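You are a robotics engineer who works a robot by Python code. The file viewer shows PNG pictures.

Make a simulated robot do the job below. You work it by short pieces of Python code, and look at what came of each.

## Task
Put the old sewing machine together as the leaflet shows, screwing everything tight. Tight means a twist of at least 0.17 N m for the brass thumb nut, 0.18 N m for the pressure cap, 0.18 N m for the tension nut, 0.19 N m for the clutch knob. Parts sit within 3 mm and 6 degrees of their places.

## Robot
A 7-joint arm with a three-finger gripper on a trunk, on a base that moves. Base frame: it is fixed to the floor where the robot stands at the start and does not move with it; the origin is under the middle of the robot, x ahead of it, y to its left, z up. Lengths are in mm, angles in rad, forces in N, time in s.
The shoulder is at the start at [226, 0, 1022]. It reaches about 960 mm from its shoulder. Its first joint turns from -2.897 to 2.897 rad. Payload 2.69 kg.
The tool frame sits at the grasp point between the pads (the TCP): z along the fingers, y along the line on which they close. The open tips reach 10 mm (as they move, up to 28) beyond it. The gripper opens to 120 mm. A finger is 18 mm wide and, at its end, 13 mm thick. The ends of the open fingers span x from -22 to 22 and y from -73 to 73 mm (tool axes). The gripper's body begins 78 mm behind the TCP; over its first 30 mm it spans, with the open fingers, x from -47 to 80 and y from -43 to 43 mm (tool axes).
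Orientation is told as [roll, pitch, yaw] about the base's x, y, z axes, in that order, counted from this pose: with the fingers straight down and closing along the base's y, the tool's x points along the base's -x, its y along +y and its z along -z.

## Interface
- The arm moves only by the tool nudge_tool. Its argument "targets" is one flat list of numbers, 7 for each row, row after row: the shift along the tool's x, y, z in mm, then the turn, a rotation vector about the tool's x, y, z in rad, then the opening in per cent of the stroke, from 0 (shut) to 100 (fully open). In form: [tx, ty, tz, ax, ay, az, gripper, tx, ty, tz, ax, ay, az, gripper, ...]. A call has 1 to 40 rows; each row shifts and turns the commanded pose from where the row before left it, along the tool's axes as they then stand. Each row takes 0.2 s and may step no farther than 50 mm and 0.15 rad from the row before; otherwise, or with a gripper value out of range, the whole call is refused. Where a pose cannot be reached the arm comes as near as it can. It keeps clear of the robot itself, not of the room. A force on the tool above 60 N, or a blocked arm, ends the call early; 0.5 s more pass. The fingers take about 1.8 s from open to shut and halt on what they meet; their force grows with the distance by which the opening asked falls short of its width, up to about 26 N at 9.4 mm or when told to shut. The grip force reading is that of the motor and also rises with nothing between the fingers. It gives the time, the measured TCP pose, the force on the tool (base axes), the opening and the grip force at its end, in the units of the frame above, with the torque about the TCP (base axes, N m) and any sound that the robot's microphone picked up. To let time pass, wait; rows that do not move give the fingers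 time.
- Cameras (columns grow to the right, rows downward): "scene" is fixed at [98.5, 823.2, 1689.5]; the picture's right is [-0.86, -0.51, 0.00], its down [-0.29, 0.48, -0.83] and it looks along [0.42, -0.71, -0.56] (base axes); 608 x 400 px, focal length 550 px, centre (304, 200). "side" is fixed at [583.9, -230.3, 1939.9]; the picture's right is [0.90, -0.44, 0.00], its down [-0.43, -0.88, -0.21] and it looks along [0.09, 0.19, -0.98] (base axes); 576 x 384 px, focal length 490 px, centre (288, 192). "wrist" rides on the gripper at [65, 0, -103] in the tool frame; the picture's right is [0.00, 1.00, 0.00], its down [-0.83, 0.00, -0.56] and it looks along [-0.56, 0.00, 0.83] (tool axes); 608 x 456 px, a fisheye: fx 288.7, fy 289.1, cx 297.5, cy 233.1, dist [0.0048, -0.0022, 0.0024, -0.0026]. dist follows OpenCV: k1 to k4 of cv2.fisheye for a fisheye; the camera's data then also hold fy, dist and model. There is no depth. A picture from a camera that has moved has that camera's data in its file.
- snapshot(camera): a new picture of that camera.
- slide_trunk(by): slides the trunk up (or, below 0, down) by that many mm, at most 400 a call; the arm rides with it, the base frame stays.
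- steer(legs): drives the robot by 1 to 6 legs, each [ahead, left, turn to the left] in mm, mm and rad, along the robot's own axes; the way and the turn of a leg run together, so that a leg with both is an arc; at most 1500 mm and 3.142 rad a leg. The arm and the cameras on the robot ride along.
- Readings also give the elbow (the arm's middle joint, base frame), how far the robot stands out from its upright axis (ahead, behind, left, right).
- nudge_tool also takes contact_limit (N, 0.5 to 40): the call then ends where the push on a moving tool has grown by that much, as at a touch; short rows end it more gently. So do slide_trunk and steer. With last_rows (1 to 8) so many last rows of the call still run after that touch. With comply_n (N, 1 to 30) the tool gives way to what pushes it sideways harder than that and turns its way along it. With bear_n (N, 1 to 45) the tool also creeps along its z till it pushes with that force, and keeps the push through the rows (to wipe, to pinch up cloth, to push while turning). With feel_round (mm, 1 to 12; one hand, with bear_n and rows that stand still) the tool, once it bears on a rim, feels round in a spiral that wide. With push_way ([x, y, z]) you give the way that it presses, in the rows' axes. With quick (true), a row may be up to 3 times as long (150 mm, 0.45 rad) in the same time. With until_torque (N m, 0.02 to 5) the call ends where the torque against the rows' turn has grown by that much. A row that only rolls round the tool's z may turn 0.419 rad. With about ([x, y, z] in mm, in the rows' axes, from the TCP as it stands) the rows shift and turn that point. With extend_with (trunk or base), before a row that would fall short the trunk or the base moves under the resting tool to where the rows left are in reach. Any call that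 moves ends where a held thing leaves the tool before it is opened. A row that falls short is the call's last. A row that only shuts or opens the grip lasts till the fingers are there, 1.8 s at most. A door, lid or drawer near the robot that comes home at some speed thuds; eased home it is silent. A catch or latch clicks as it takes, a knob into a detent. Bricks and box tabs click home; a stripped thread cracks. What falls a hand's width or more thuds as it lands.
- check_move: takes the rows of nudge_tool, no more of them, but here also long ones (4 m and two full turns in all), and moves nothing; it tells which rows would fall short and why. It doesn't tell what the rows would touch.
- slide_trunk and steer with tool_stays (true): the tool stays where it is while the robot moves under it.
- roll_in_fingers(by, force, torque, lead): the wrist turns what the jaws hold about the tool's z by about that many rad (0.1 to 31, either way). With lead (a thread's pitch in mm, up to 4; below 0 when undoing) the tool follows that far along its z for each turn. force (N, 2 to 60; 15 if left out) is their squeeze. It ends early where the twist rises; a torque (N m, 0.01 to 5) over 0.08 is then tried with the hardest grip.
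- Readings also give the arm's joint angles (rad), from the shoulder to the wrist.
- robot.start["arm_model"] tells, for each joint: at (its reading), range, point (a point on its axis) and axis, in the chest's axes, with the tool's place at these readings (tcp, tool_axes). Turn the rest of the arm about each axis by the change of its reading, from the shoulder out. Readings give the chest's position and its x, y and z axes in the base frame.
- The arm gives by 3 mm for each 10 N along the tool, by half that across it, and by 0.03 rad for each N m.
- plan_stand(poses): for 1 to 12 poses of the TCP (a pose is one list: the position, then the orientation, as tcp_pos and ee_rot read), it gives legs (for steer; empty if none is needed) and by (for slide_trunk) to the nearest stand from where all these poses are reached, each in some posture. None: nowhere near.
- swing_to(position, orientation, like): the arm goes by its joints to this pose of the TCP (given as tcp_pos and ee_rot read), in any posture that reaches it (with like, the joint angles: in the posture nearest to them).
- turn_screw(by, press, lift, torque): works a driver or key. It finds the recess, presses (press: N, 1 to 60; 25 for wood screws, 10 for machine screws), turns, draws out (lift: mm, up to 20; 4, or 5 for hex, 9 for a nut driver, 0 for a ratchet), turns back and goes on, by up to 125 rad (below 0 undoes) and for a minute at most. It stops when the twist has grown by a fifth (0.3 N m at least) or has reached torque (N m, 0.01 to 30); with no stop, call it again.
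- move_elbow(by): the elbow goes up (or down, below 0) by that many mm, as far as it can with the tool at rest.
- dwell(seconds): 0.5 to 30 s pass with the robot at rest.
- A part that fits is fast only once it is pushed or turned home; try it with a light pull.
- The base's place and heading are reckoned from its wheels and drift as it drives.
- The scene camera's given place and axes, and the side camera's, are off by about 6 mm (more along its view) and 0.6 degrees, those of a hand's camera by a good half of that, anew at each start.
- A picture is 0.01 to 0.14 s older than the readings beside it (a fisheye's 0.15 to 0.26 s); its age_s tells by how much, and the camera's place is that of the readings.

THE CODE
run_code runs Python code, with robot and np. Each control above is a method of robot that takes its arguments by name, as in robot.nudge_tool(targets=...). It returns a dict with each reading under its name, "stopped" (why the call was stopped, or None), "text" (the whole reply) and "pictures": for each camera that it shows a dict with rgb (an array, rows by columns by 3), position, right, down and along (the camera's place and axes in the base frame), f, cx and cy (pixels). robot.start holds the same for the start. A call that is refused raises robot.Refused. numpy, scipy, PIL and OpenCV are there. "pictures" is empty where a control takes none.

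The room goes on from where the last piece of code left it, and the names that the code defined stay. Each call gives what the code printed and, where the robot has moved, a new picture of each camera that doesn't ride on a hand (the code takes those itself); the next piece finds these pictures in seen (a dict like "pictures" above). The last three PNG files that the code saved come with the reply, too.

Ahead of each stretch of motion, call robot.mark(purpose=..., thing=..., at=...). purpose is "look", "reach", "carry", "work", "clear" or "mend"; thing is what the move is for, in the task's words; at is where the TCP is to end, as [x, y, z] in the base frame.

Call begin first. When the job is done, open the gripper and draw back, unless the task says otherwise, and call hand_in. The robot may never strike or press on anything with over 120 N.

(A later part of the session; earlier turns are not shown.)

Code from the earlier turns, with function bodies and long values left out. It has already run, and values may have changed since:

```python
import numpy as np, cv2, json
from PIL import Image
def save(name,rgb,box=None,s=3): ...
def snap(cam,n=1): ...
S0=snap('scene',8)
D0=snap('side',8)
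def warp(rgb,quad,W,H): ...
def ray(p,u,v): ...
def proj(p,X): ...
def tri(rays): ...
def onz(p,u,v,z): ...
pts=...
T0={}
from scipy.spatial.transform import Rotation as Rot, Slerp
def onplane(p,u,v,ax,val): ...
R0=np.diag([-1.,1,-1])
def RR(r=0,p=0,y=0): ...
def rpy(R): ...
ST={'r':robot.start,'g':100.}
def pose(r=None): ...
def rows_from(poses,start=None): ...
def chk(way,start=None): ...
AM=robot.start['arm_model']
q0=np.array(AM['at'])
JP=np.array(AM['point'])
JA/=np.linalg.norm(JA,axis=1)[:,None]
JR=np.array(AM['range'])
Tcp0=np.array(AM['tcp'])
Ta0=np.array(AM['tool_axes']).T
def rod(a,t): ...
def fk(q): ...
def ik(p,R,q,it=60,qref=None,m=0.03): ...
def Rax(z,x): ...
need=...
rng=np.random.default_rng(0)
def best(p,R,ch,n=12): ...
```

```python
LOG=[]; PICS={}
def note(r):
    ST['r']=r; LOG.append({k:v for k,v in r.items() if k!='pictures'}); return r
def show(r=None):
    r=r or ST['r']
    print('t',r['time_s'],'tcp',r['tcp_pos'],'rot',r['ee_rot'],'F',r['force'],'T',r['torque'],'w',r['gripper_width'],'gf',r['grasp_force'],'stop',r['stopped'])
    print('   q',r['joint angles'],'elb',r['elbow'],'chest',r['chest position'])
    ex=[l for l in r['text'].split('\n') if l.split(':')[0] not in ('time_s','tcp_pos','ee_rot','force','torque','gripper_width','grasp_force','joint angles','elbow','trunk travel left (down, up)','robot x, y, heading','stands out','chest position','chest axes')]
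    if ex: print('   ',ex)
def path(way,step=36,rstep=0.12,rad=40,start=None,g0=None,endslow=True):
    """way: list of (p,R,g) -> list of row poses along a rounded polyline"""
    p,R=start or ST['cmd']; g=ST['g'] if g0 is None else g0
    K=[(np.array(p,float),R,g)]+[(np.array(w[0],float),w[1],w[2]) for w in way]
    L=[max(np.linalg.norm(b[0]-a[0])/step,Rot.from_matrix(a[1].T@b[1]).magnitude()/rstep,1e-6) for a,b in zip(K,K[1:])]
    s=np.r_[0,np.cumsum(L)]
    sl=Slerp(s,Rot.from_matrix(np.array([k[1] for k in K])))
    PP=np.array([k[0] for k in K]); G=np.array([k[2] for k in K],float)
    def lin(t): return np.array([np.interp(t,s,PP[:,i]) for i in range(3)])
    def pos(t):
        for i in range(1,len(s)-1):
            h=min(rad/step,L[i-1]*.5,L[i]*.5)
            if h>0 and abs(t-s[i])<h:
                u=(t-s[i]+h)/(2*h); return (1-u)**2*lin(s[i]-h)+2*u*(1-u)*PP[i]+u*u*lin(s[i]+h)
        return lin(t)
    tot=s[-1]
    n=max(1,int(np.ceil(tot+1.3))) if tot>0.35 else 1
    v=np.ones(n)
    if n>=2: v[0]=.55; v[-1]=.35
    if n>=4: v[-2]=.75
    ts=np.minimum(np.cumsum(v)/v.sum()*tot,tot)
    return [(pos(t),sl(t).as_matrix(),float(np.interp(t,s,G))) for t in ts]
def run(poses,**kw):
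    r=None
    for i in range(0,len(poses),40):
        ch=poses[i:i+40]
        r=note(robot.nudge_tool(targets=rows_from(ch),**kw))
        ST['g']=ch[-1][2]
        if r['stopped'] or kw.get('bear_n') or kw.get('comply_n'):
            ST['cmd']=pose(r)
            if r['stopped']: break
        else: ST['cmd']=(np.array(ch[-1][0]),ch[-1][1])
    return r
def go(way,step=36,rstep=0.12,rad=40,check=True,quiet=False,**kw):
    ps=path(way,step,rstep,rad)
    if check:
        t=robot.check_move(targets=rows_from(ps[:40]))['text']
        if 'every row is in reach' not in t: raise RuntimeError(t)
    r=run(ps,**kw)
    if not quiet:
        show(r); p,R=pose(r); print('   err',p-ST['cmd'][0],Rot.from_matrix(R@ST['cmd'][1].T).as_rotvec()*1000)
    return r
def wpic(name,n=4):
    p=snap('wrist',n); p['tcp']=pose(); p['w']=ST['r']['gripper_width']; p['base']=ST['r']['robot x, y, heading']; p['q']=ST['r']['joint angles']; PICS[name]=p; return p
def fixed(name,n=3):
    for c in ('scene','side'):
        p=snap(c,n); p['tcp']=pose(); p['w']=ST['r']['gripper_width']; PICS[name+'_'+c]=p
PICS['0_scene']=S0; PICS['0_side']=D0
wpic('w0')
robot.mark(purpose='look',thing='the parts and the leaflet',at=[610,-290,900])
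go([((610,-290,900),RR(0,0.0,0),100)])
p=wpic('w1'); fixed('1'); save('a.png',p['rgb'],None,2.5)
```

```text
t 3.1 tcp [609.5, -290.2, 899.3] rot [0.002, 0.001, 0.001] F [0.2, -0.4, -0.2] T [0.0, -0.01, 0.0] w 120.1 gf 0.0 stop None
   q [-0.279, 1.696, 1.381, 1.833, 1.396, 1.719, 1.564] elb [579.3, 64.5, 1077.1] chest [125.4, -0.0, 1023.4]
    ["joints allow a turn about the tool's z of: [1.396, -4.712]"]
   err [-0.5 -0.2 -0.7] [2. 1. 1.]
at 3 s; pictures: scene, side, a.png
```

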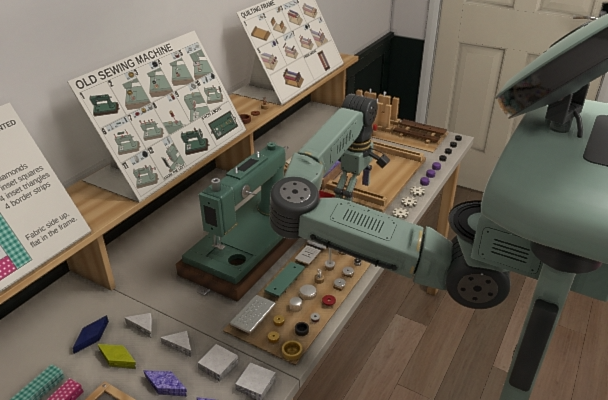

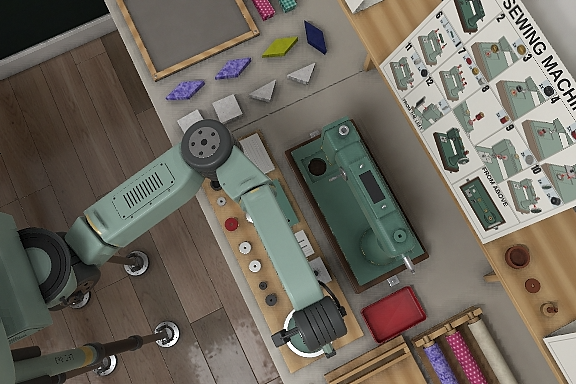

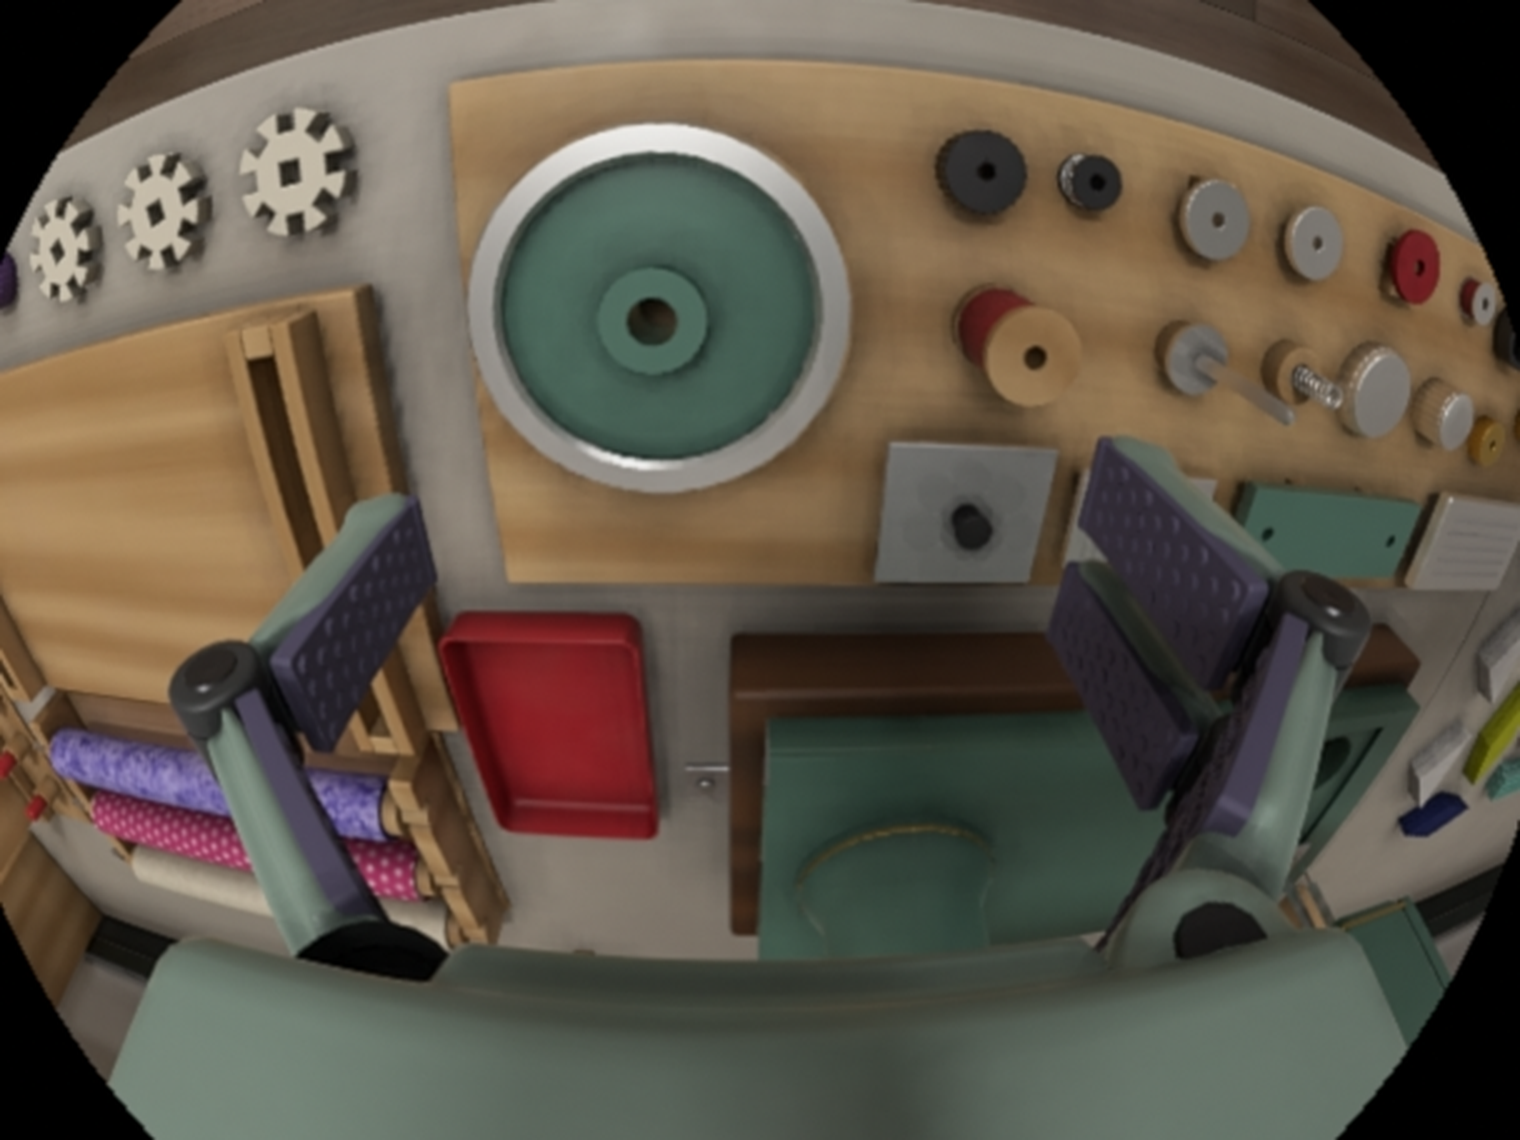

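```python
robot.mark(purpose='look',thing='the leaflet',at=[950,-190,1110])
go([((720,-260,1075),RR(0,-0.3,0),100),((950,-190,1110),RR(0,-0.62,0),100)],rad=90)
p=wpic('w2',8); fixed('2'); save('a.png',p['rgb'][::-1,::-1],None,2.5)
save('b.png',PICS['2_scene']['rgb'],(130,40,370,220),6)
```

```text
t 6.5 tcp [949.6, -188.6, 1109.6] rot [-0.001, -0.621, 0.0] F [-0.7, 1.0, 0.8] T [-0.03, -0.02, -0.02] w 120.1 gf 0.0 stop None
   q [-0.195, 1.963, 1.401, 0.93, 1.777, 1.484, 2.391] elb [558.2, 29.1, 1164.9] chest [125.1, -0.3, 1022.7]
    ["joints allow a turn about the tool's z of: [0.524, -5.585]"]
   err [-0.4  1.4 -0.4] [-0.81 -1.   -0.58]
at 7 s; pictures: scene, side, a.png, b.png
```

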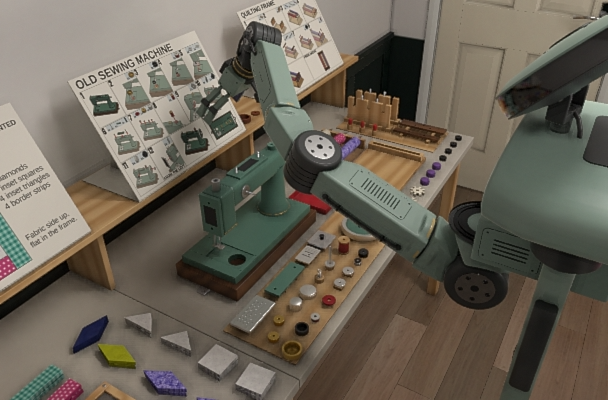

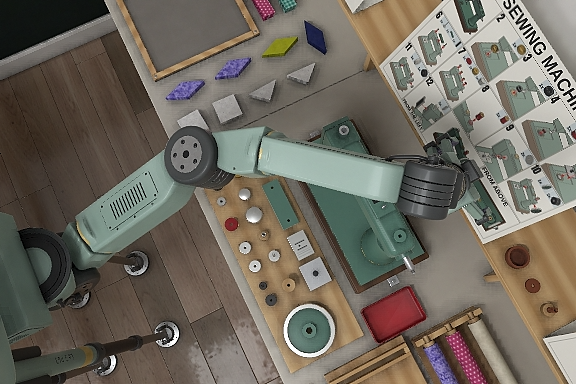

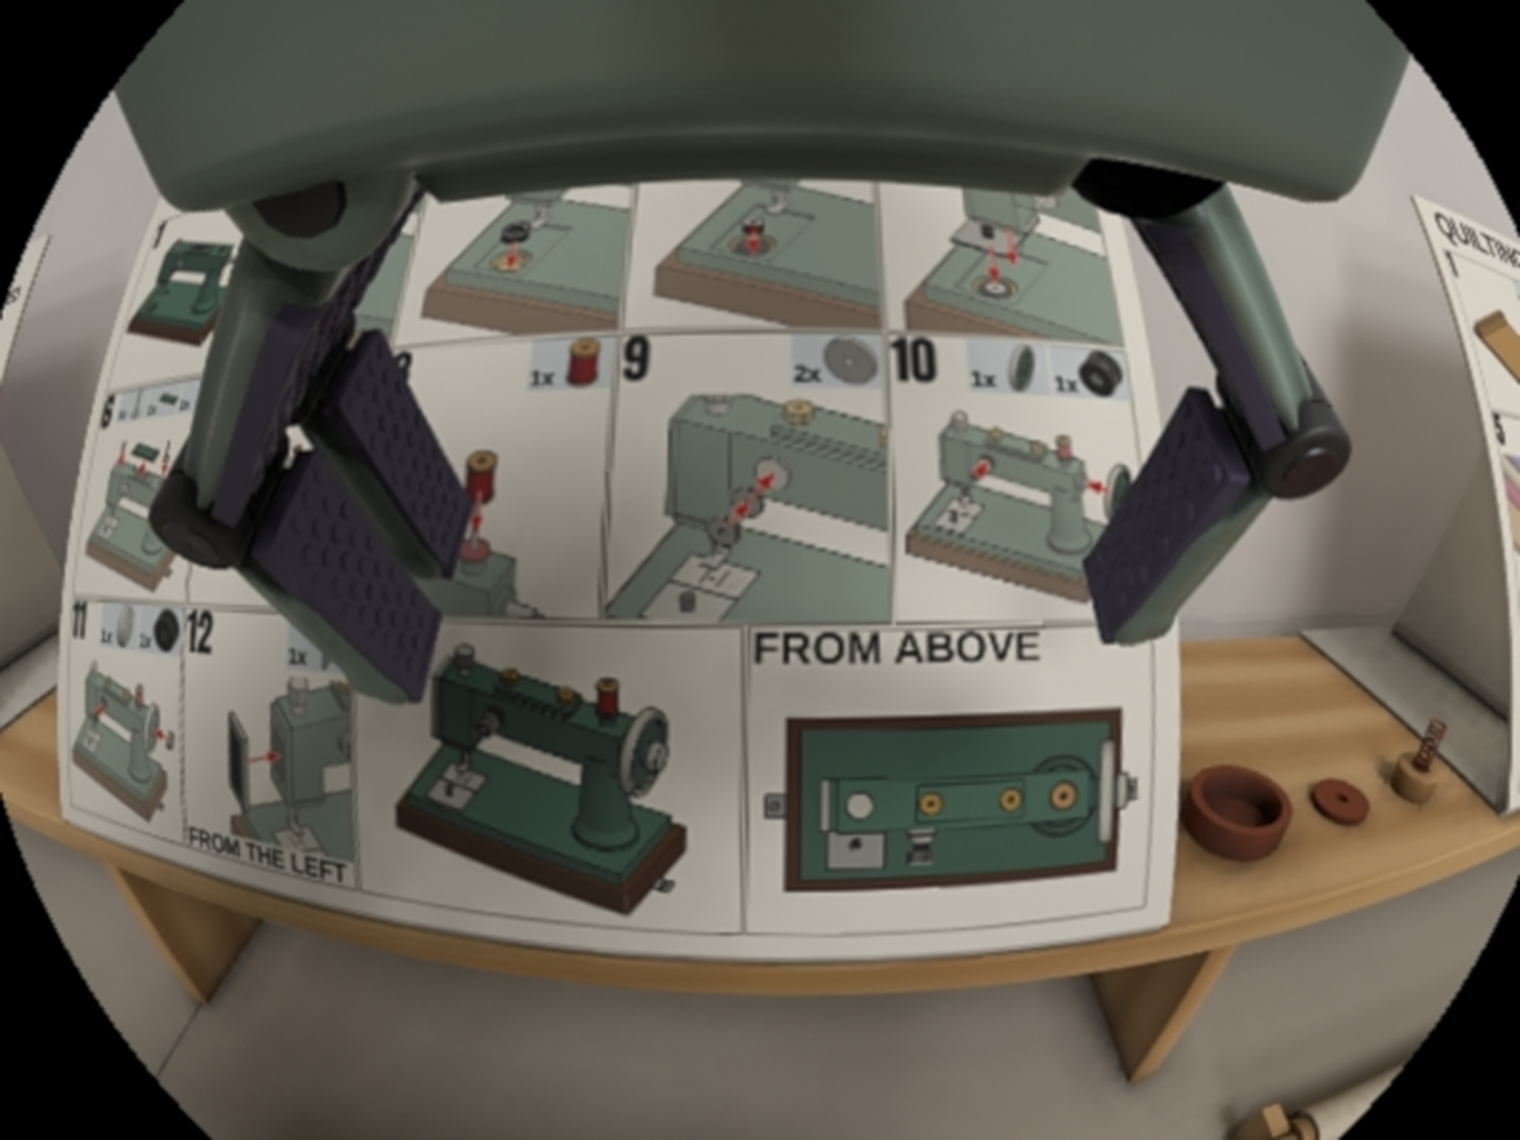

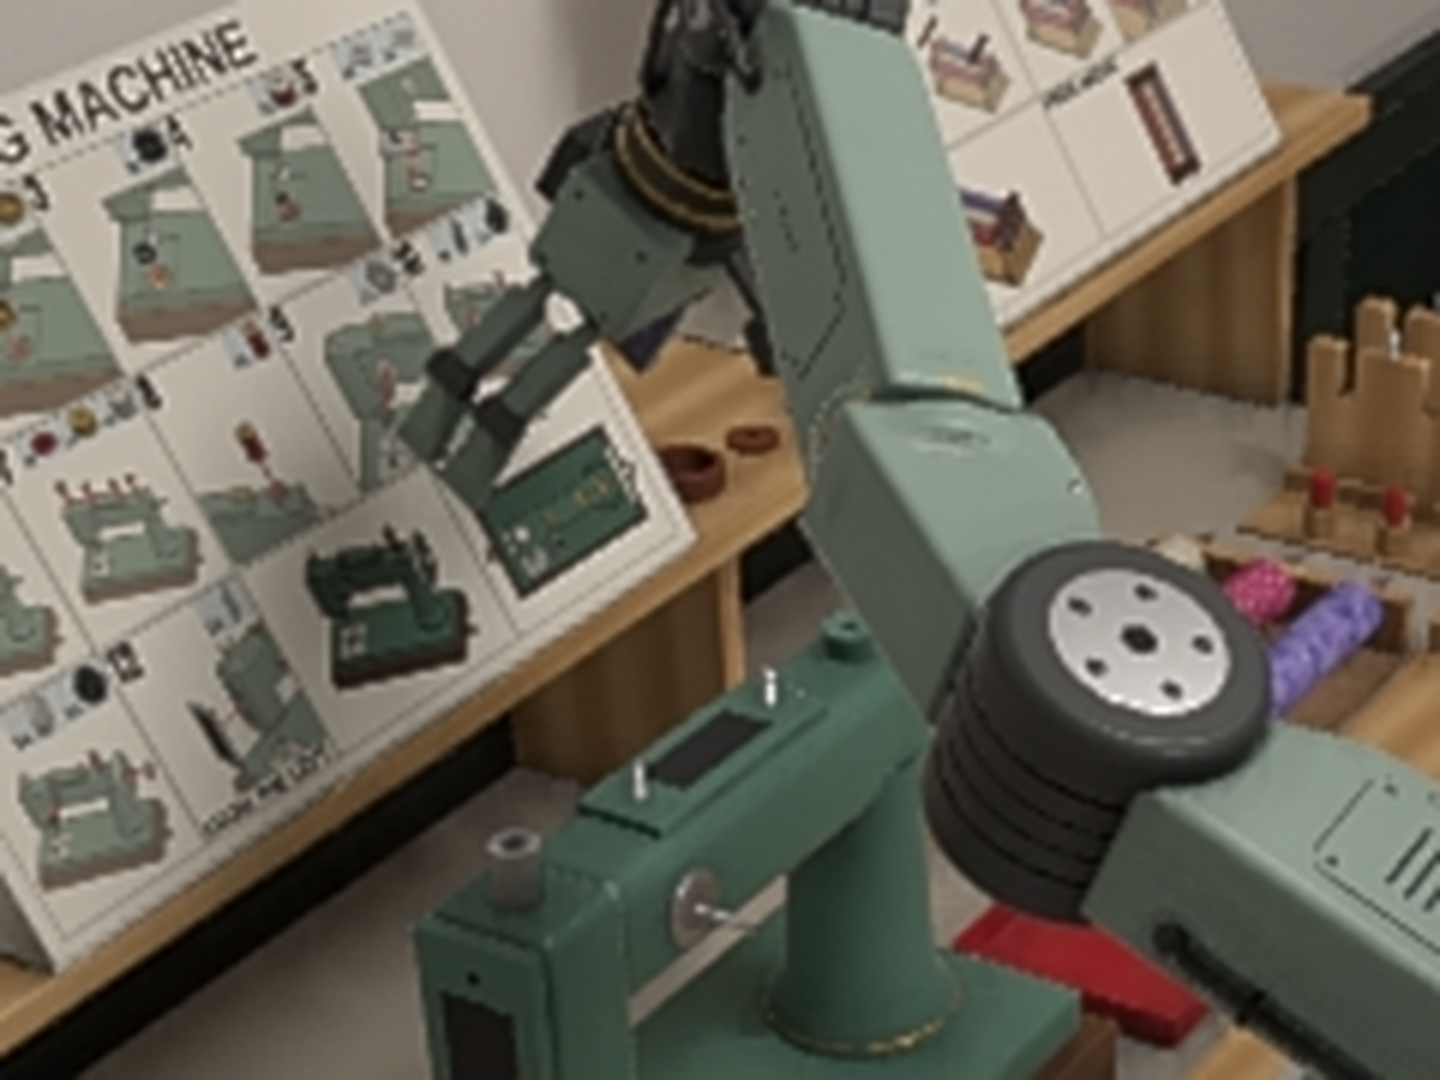

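```python
def ortho(p,O,ex,ey,W,H,s):
    """picture of the plane O+ex*i/s+ey*j/s (W,H in mm; s px/mm)"""
    i,j=np.meshgrid(np.arange(int(W*s))/s,np.arange(int(H*s))/s)
    X=np.array(O,float)+i[...,None]*np.array(ex,float)+j[...,None]*np.array(ey,float)
    uv=proj(p,X).astype(np.float32)
    if p.get('model')!='fisheye': uv=uv-0.5
    return np.clip(cv2.remap(np.asarray(p['rgb'],np.float32),uv[...,0],uv[...,1],cv2.INTER_CUBIC),0,255).astype(np.uint8)
def sharp(im,s=2,a=1.0):
    f=im.astype(np.float32); return np.clip(f+a*(f-cv2.GaussianBlur(f,(0,0),s)),0,255).astype(np.uint8)
dn=np.array([973-1120,0,967-1230.]);dn/=np.linalg.norm(dn)
Image.fromarray(sharp(ortho(PICS['w2'],np.array([1120,-60,1230])+dn*60,(0,-1,0),dn,270,250,6),4,.8)).save('a.png')
robot.mark(purpose='look',thing='the leaflet',at=[975,0,1165])
go([((975,0,1165),RR(0,-0.72,0),100)])
p=wpic('w3',8); fixed('3'); save('b.png',p['rgb'][::-1,::-1],None,2.5)
Image.fromarray(sharp(ortho(p,np.array([1120,125,1230])+dn*20,(0,-1,0),dn,330,290,5),4,.8)).save('c.png')
```

```text
t 8.4 tcp [974.0, -0.7, 1164.0] rot [-0.006, -0.717, 0.001] F [1.2, -0.7, 0.0] T [-0.01, 0.04, -0.02] w 120.1 gf 0.0 stop None
   q [-0.518, 1.986, 1.295, 0.941, 1.707, 1.388, 2.665] elb [525.3, 129.6, 1175.5] chest [125.1, -0.4, 1022.7]
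    ["joints allow a turn about the tool's z of: [0.349, -5.76]"]
   err [-1.  -0.7 -1. ] [-4.52  3.   -2.95]
at 8 s; pictures: scene, side, a.png, b.png, c.png
```

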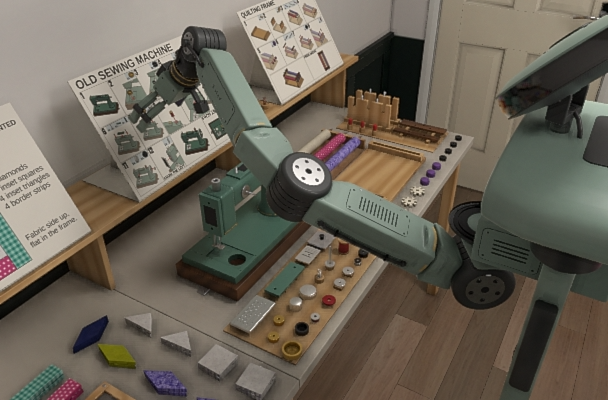

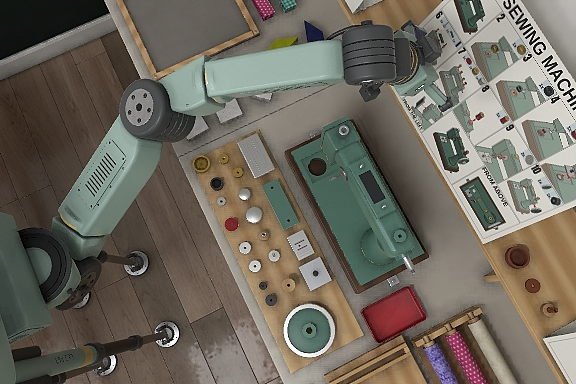

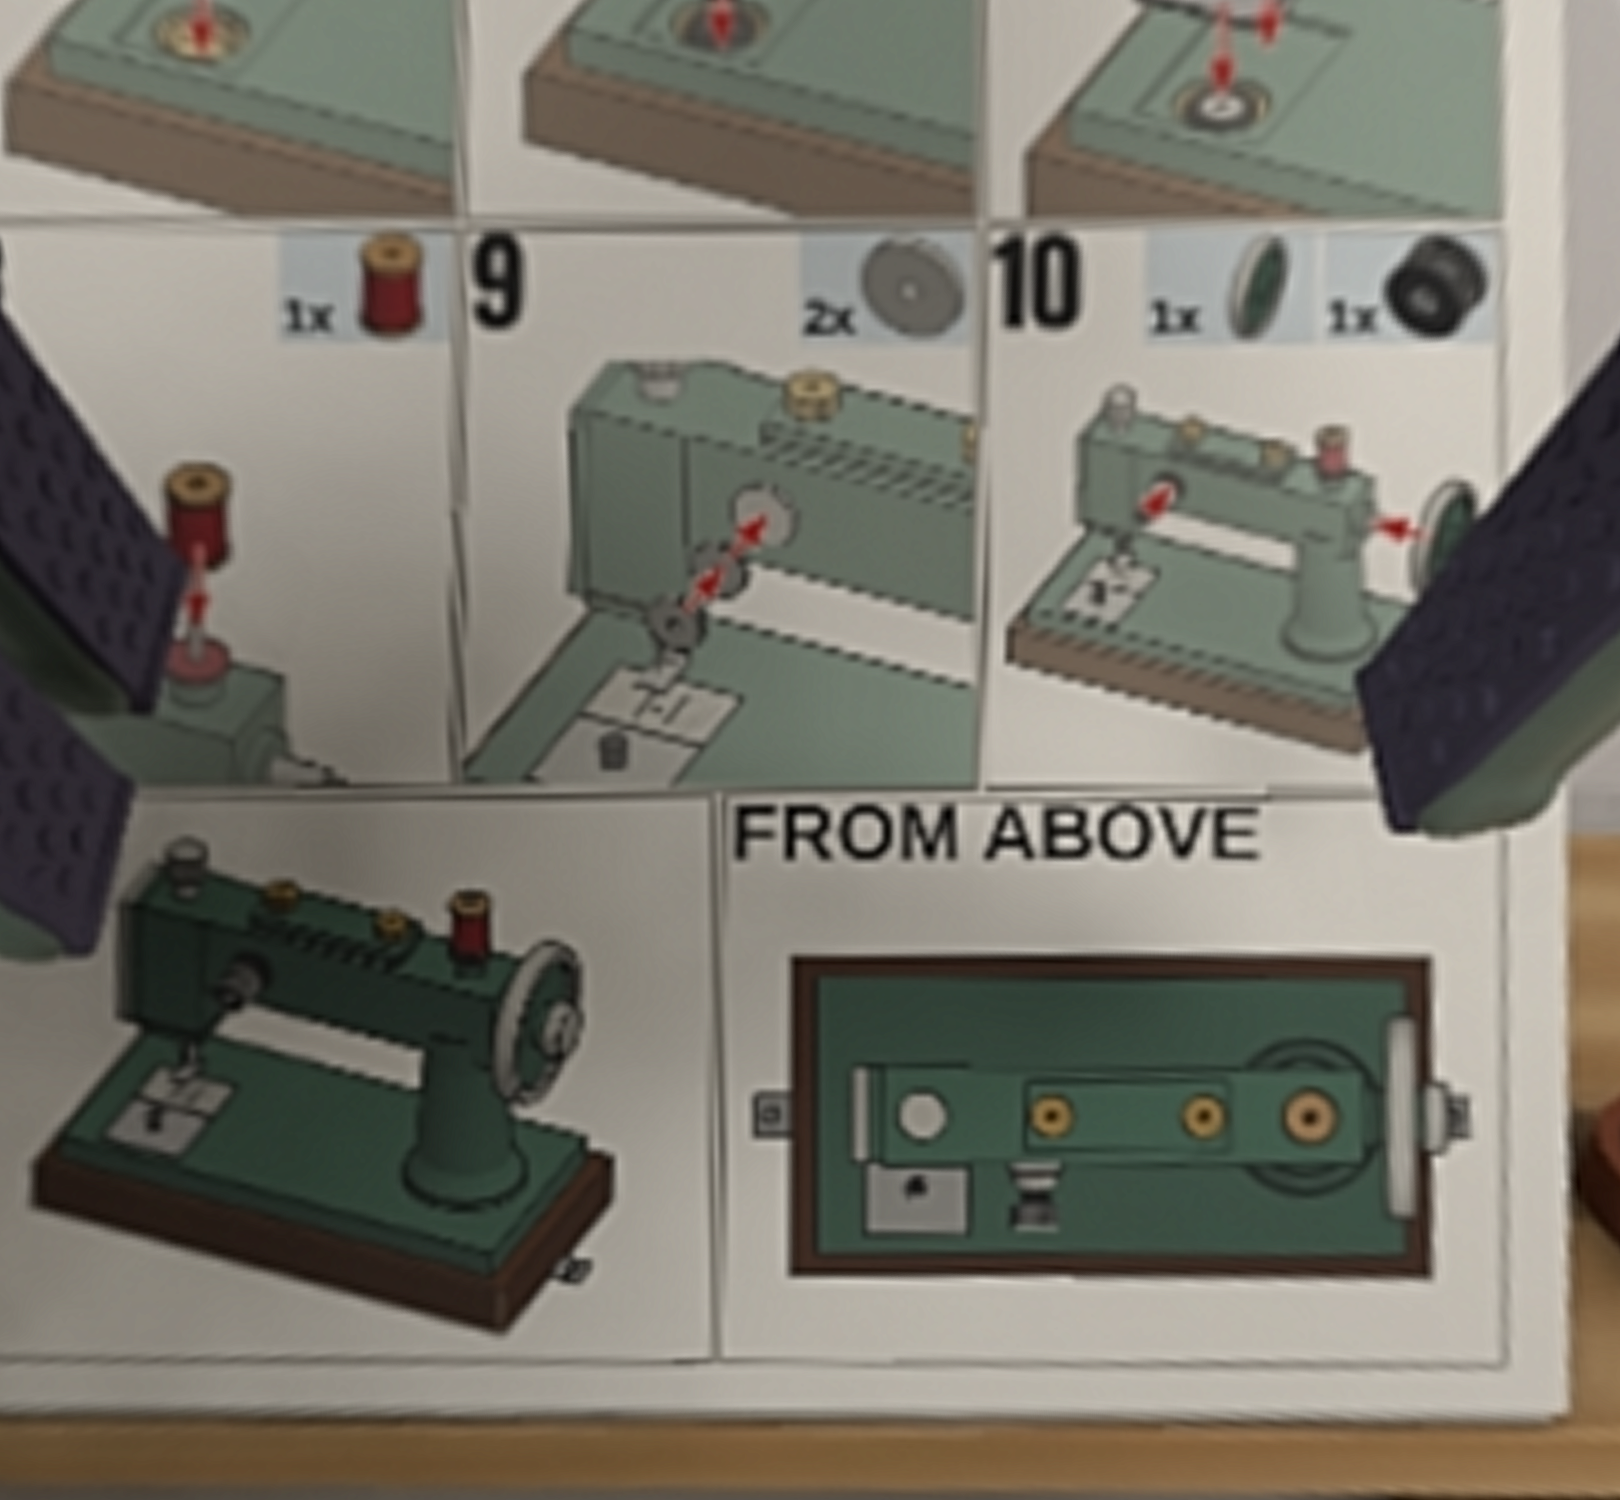

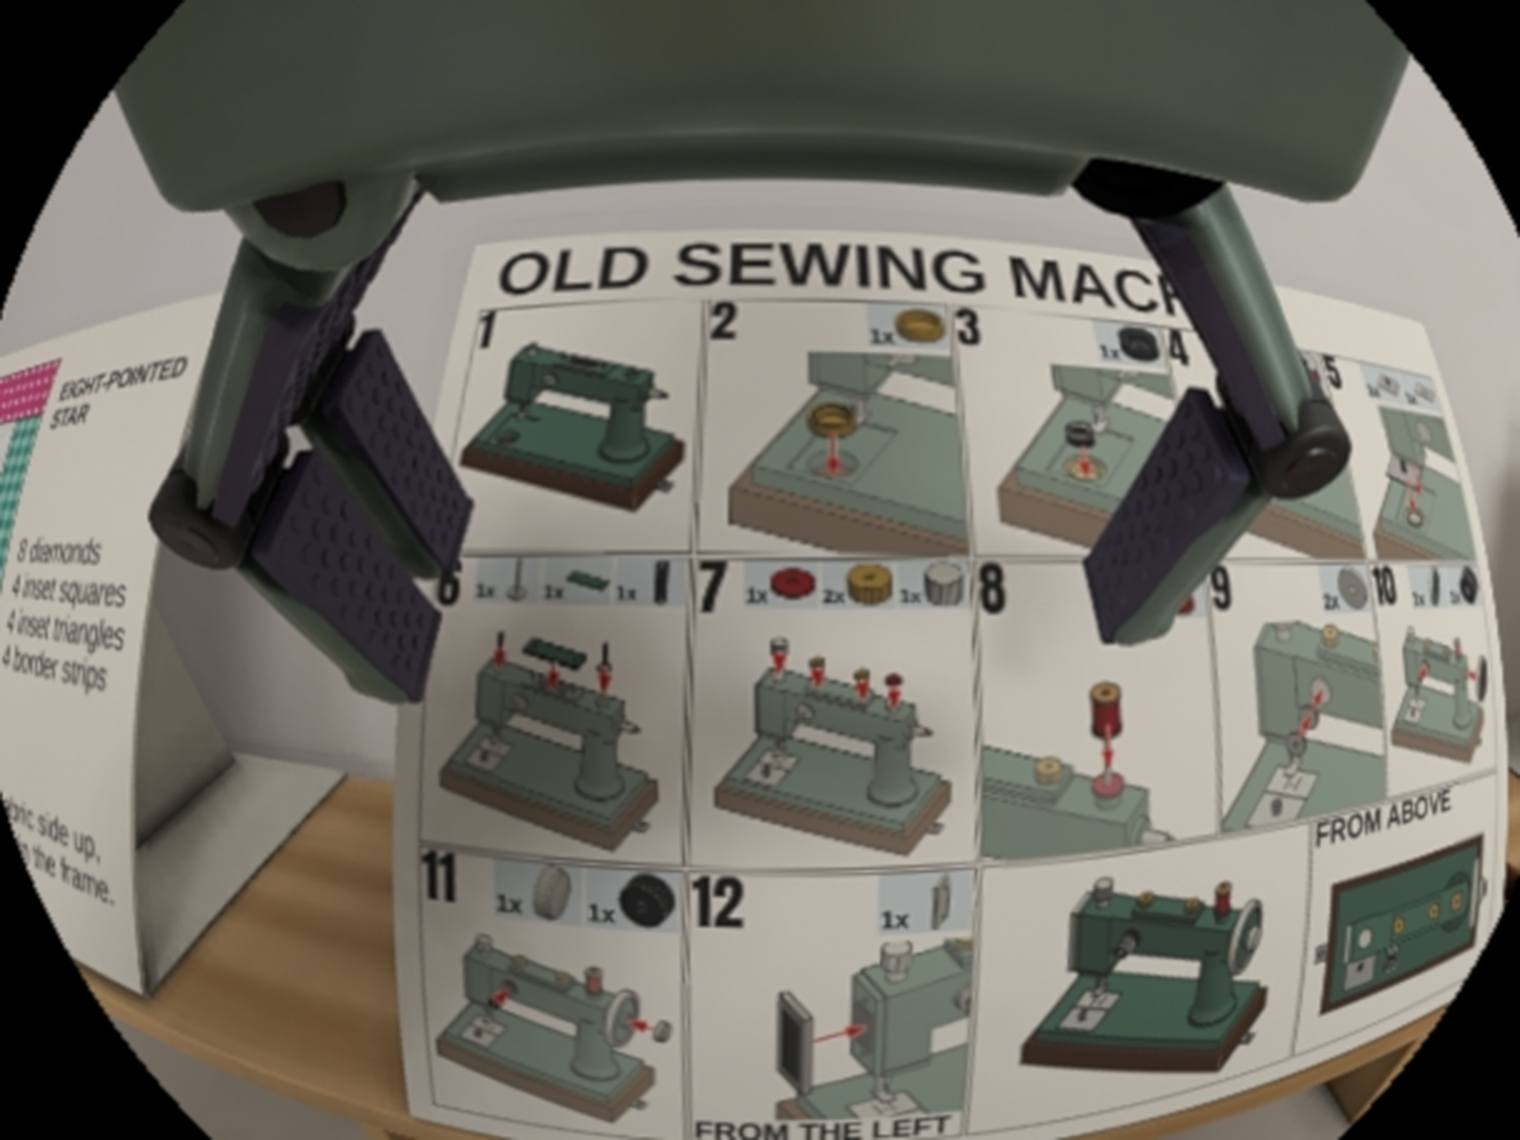

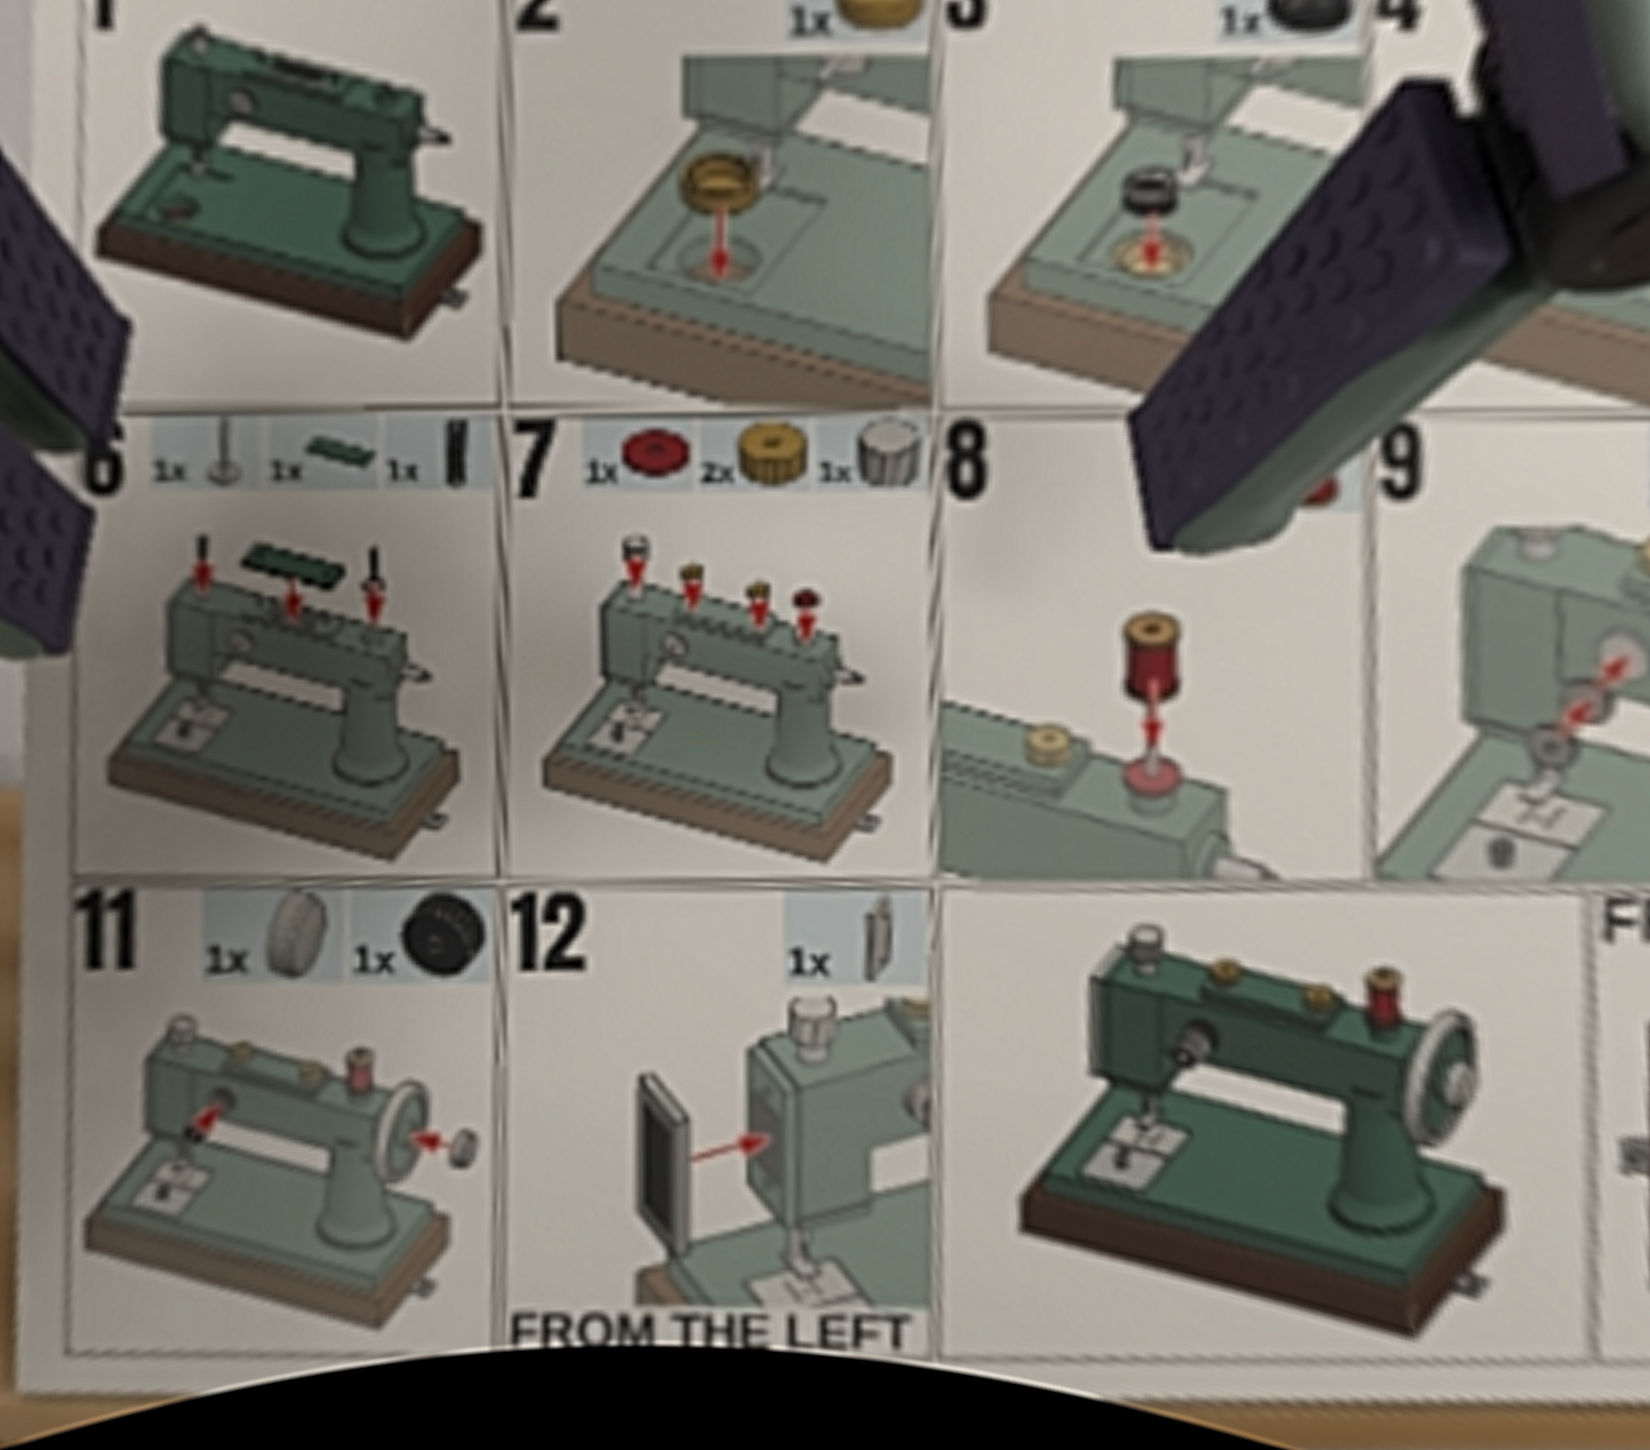

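```python
robot.mark(purpose='reach',thing='brass shuttle race',at=[690,30,890])
go([((760,20,1120),RR(0,-0.6,0),85),((690,30,890),RR(0,-0.5,0),62)],rad=110)
p=wpic('w4',8); fixed('4'); save('a.png',p['rgb'][::-1,::-1],None,2.5)
def toolcam(p):
    P,R=p['tcp']; q=dict(p); q['position']=R.T@(p['position']-P)
    for k in ('right','down','along'): q[k]=R.T@p[k]
    return q
for k in ('w0','w1','w2','w3','w4'):
    q=toolcam(PICS[k]); print(q['position'],q['right']*1000,q['down']*1000,q['along']*1000)
q=toolcam(PICS['w1'])
for n,u,v,x in [('near tip x22',1100,438,22),('near tip x4',1079,523,4),('far tip -4',1066,564,-4),('far tip -22',1047,632,-22),('thumb +9',416,498,9),('thumb -9',437,579,-9),('near base',1226,660,4),('thumb base',330,750,-9),('thumb base',290,675,9)]:
    print(n,onplane(q,u/2.5-.5,v/2.5-.5,0,x))
```

```text
t 11.7 tcp [689.0, 28.7, 886.9] rot [-0.001, -0.505, -0.001] F [-0.1, 0.4, 0.6] T [-0.02, 0.0, 0.01] w 75.4 gf 0.2 stop None
   q [-1.244, 1.649, 1.384, 2.306, 1.831, 1.414, 2.051] elb [373.4, 326.8, 1054.0] chest [126.2, -0.4, 1020.8]
    ["joints allow a turn about the tool's z of: [0.873, -5.236]"]
   err [-1.  -1.3 -3.1] [-0.88 -5.   -1.48]
[  65.39    1.77 -103.96] [   2.5 1000.     4.1] [-832.26    4.38 -554.36] [-554.37   -2.12  832.25]
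[  64.8     0.37 -103.03] [   2.6 1000.     2.6] [-831.55    3.58 -555.33] [-555.33   -0.82  831.55]
[  66.05   -0.1  -104.8 ] [   5.48 1000.      0.12] [-831.1     4.54 -556.04] [-556.12    2.93  831.16]
[  64.81    0.1  -101.88] [   3.67 1000.02    0.49] [-830.91    3.3  -556.41] [-556.38    1.72  830.9 ]
[  66.06    0.99 -103.94] [   6.23 1000.      1.38] [-831.68    6.   -555.13] [-555.12    2.32  831.68]
near tip x22 [22.   63.32  8.15]
near tip x4 [ 4.   63.75  9.28]
far tip -4 [-4.   62.14  7.32]
far tip -22 [-22.    63.31   9.34]
thumb +9 [  9.   -60.87   8.83]
thumb -9 [ -9.   -60.66   8.86]
near base [  4.    73.31 -32.25]
thumb base [ -9.   -62.39 -38.08]
thumb base [  9.   -59.89 -41.53]
at 12 s; pictures: scene, side, a.png
```

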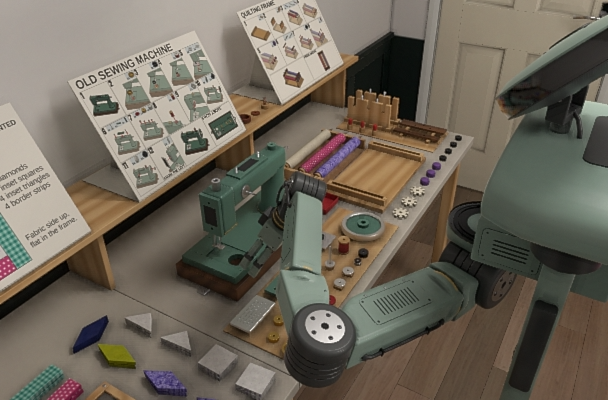

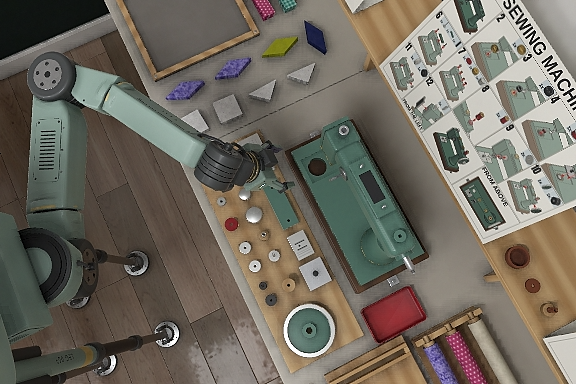

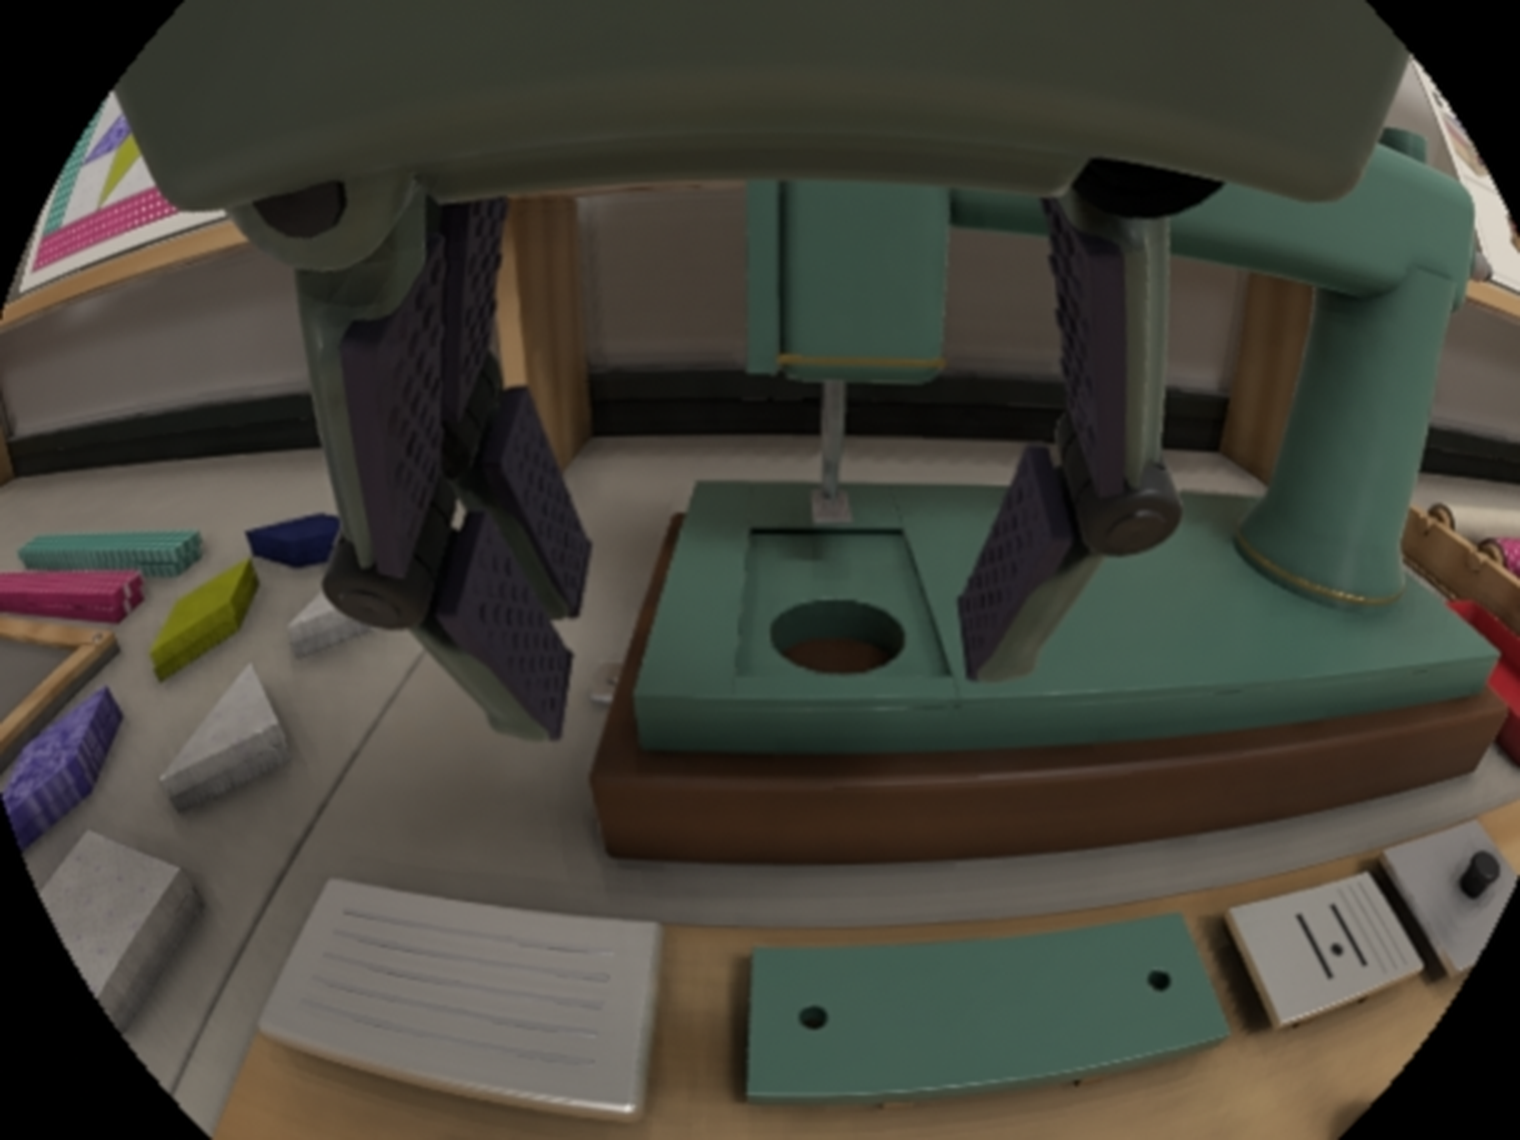

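```python
def F(u,v,s=2.5): return (607.5-u/s, 455.5-v/s)   # flipped 2.5x picture -> pixel
p=PICS['w4']; q=toolcam(p)
for n,u,v,x in [('near tip x22',559,738,22),('near tip x4',573,653,4),('far tip -4',579,613,-4),('far tip -22',591,543,-22),('thumb +9',968,678,9),('thumb -9',959,599,-9)]:
    print(n,onplane(q,*F(u,v),0,x))
for n,u,v,z in [('bed fl',636,697,804),('bed bl',697,482,804),('bed fr',1497,655,804),('rec bl',751,528,804),('rec br',901,528,804),('rec fl',735,677,804),('rec fr',952,676,804),('well l',770,636,800),('well r',905,636,800),('well b',837,599,800),('well f',837,673,800)]:
    print(n,onz(p,*F(u,v),z))
def SC(u,v): return ray(S0,160+u/5,130+v/5)
def SD(u,v): return ray(D0,170+u/4,100+v/4)
print('gold l',tri([ray(p,*F(779,358)),SC(324,523),SD(603,187)]))
print('gold r',tri([ray(p,*F(944,363)),SC(384,471),SD(645,262)]))
print('bed fl',tri([ray(p,*F(636,697)),SC(378,741),SD(484,207)]))
print('bed bl',tri([ray(p,*F(697,482)),SC(112,627)]))
print('foot fl',tri([ray(p,*F(812,517)),SC(305,593)]))
print('foot fr',tri([ray(p,*F(851,517)),SC(326,578)]))
print('cov1',tri([ray(p,*F(813,1017)),SC(575,793),SD(408,351),ray(PICS['w1'],1391/2.5-.5,540/2.5-.5)]))
print('cov2',tri([ray(p,*F(1159,980)),SC(673,686),SD(474,482),ray(PICS['w1'],1267/2.5-.5,533/2.5-.5)]))
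save('a.png',p['rgb'][::-1,::-1],(260,120,420,310),8)
save('b.png',PICS['4_side']['rgb'],(180,110,360,220),7)
```

```text
near tip x22 [22.   42.86 25.85]
near tip x4 [ 4.   42.16 24.86]
far tip -4 [-4.   41.46 22.5 ]
far tip -22 [-22.    41.7   23.31]
thumb +9 [  9.   -37.17  24.73]
thumb -9 [ -9.   -37.41  24.37]
bed fl [757.87  73.69 804.  ]
bed bl [941.27  72.32 804.  ]
bed fr [ 756.56 -316.84  804.  ]
rec bl [883.34  41.29 804.  ]
rec br [884.64 -28.92 804.  ]
rec fl [769.46  42.83 804.  ]
rec fr [769.48 -28.97 804.  ]
well l [799.77  31.7  800.  ]
well r [799.74 -17.91 800.  ]
well b [826.32   5.4  800.  ]
well f [777.28   8.83 800.  ]
gold l (array([791.51,  30.67, 896.1 ]), [6.4, 7.7, 2.8])
gold r (array([792.29, -18.34, 895.7 ]), [6.7, 8.1, 2.8])
bed fl (array([740.  ,  71.01, 810.85]), [5.9, 6.8, 1.2])
bed bl (array([899.23,  71.26, 814.22]), [6.9, 6.9])
foot fl (array([815.73,  20.29, 834.39]), [6.3, 6.3])
foot fr (array([812.68,   6.76, 835.9 ]), [6.5, 6.5])
cov1 (array([662.68,  21.48, 776.  ]), [2.1, 7.7, 2.9, 6.0])
cov2 (array([662.5 , -69.4 , 776.53]), [3.3, 8.0, 2.4, 5.5])
at 12 s; pictures: a.png, b.png
```

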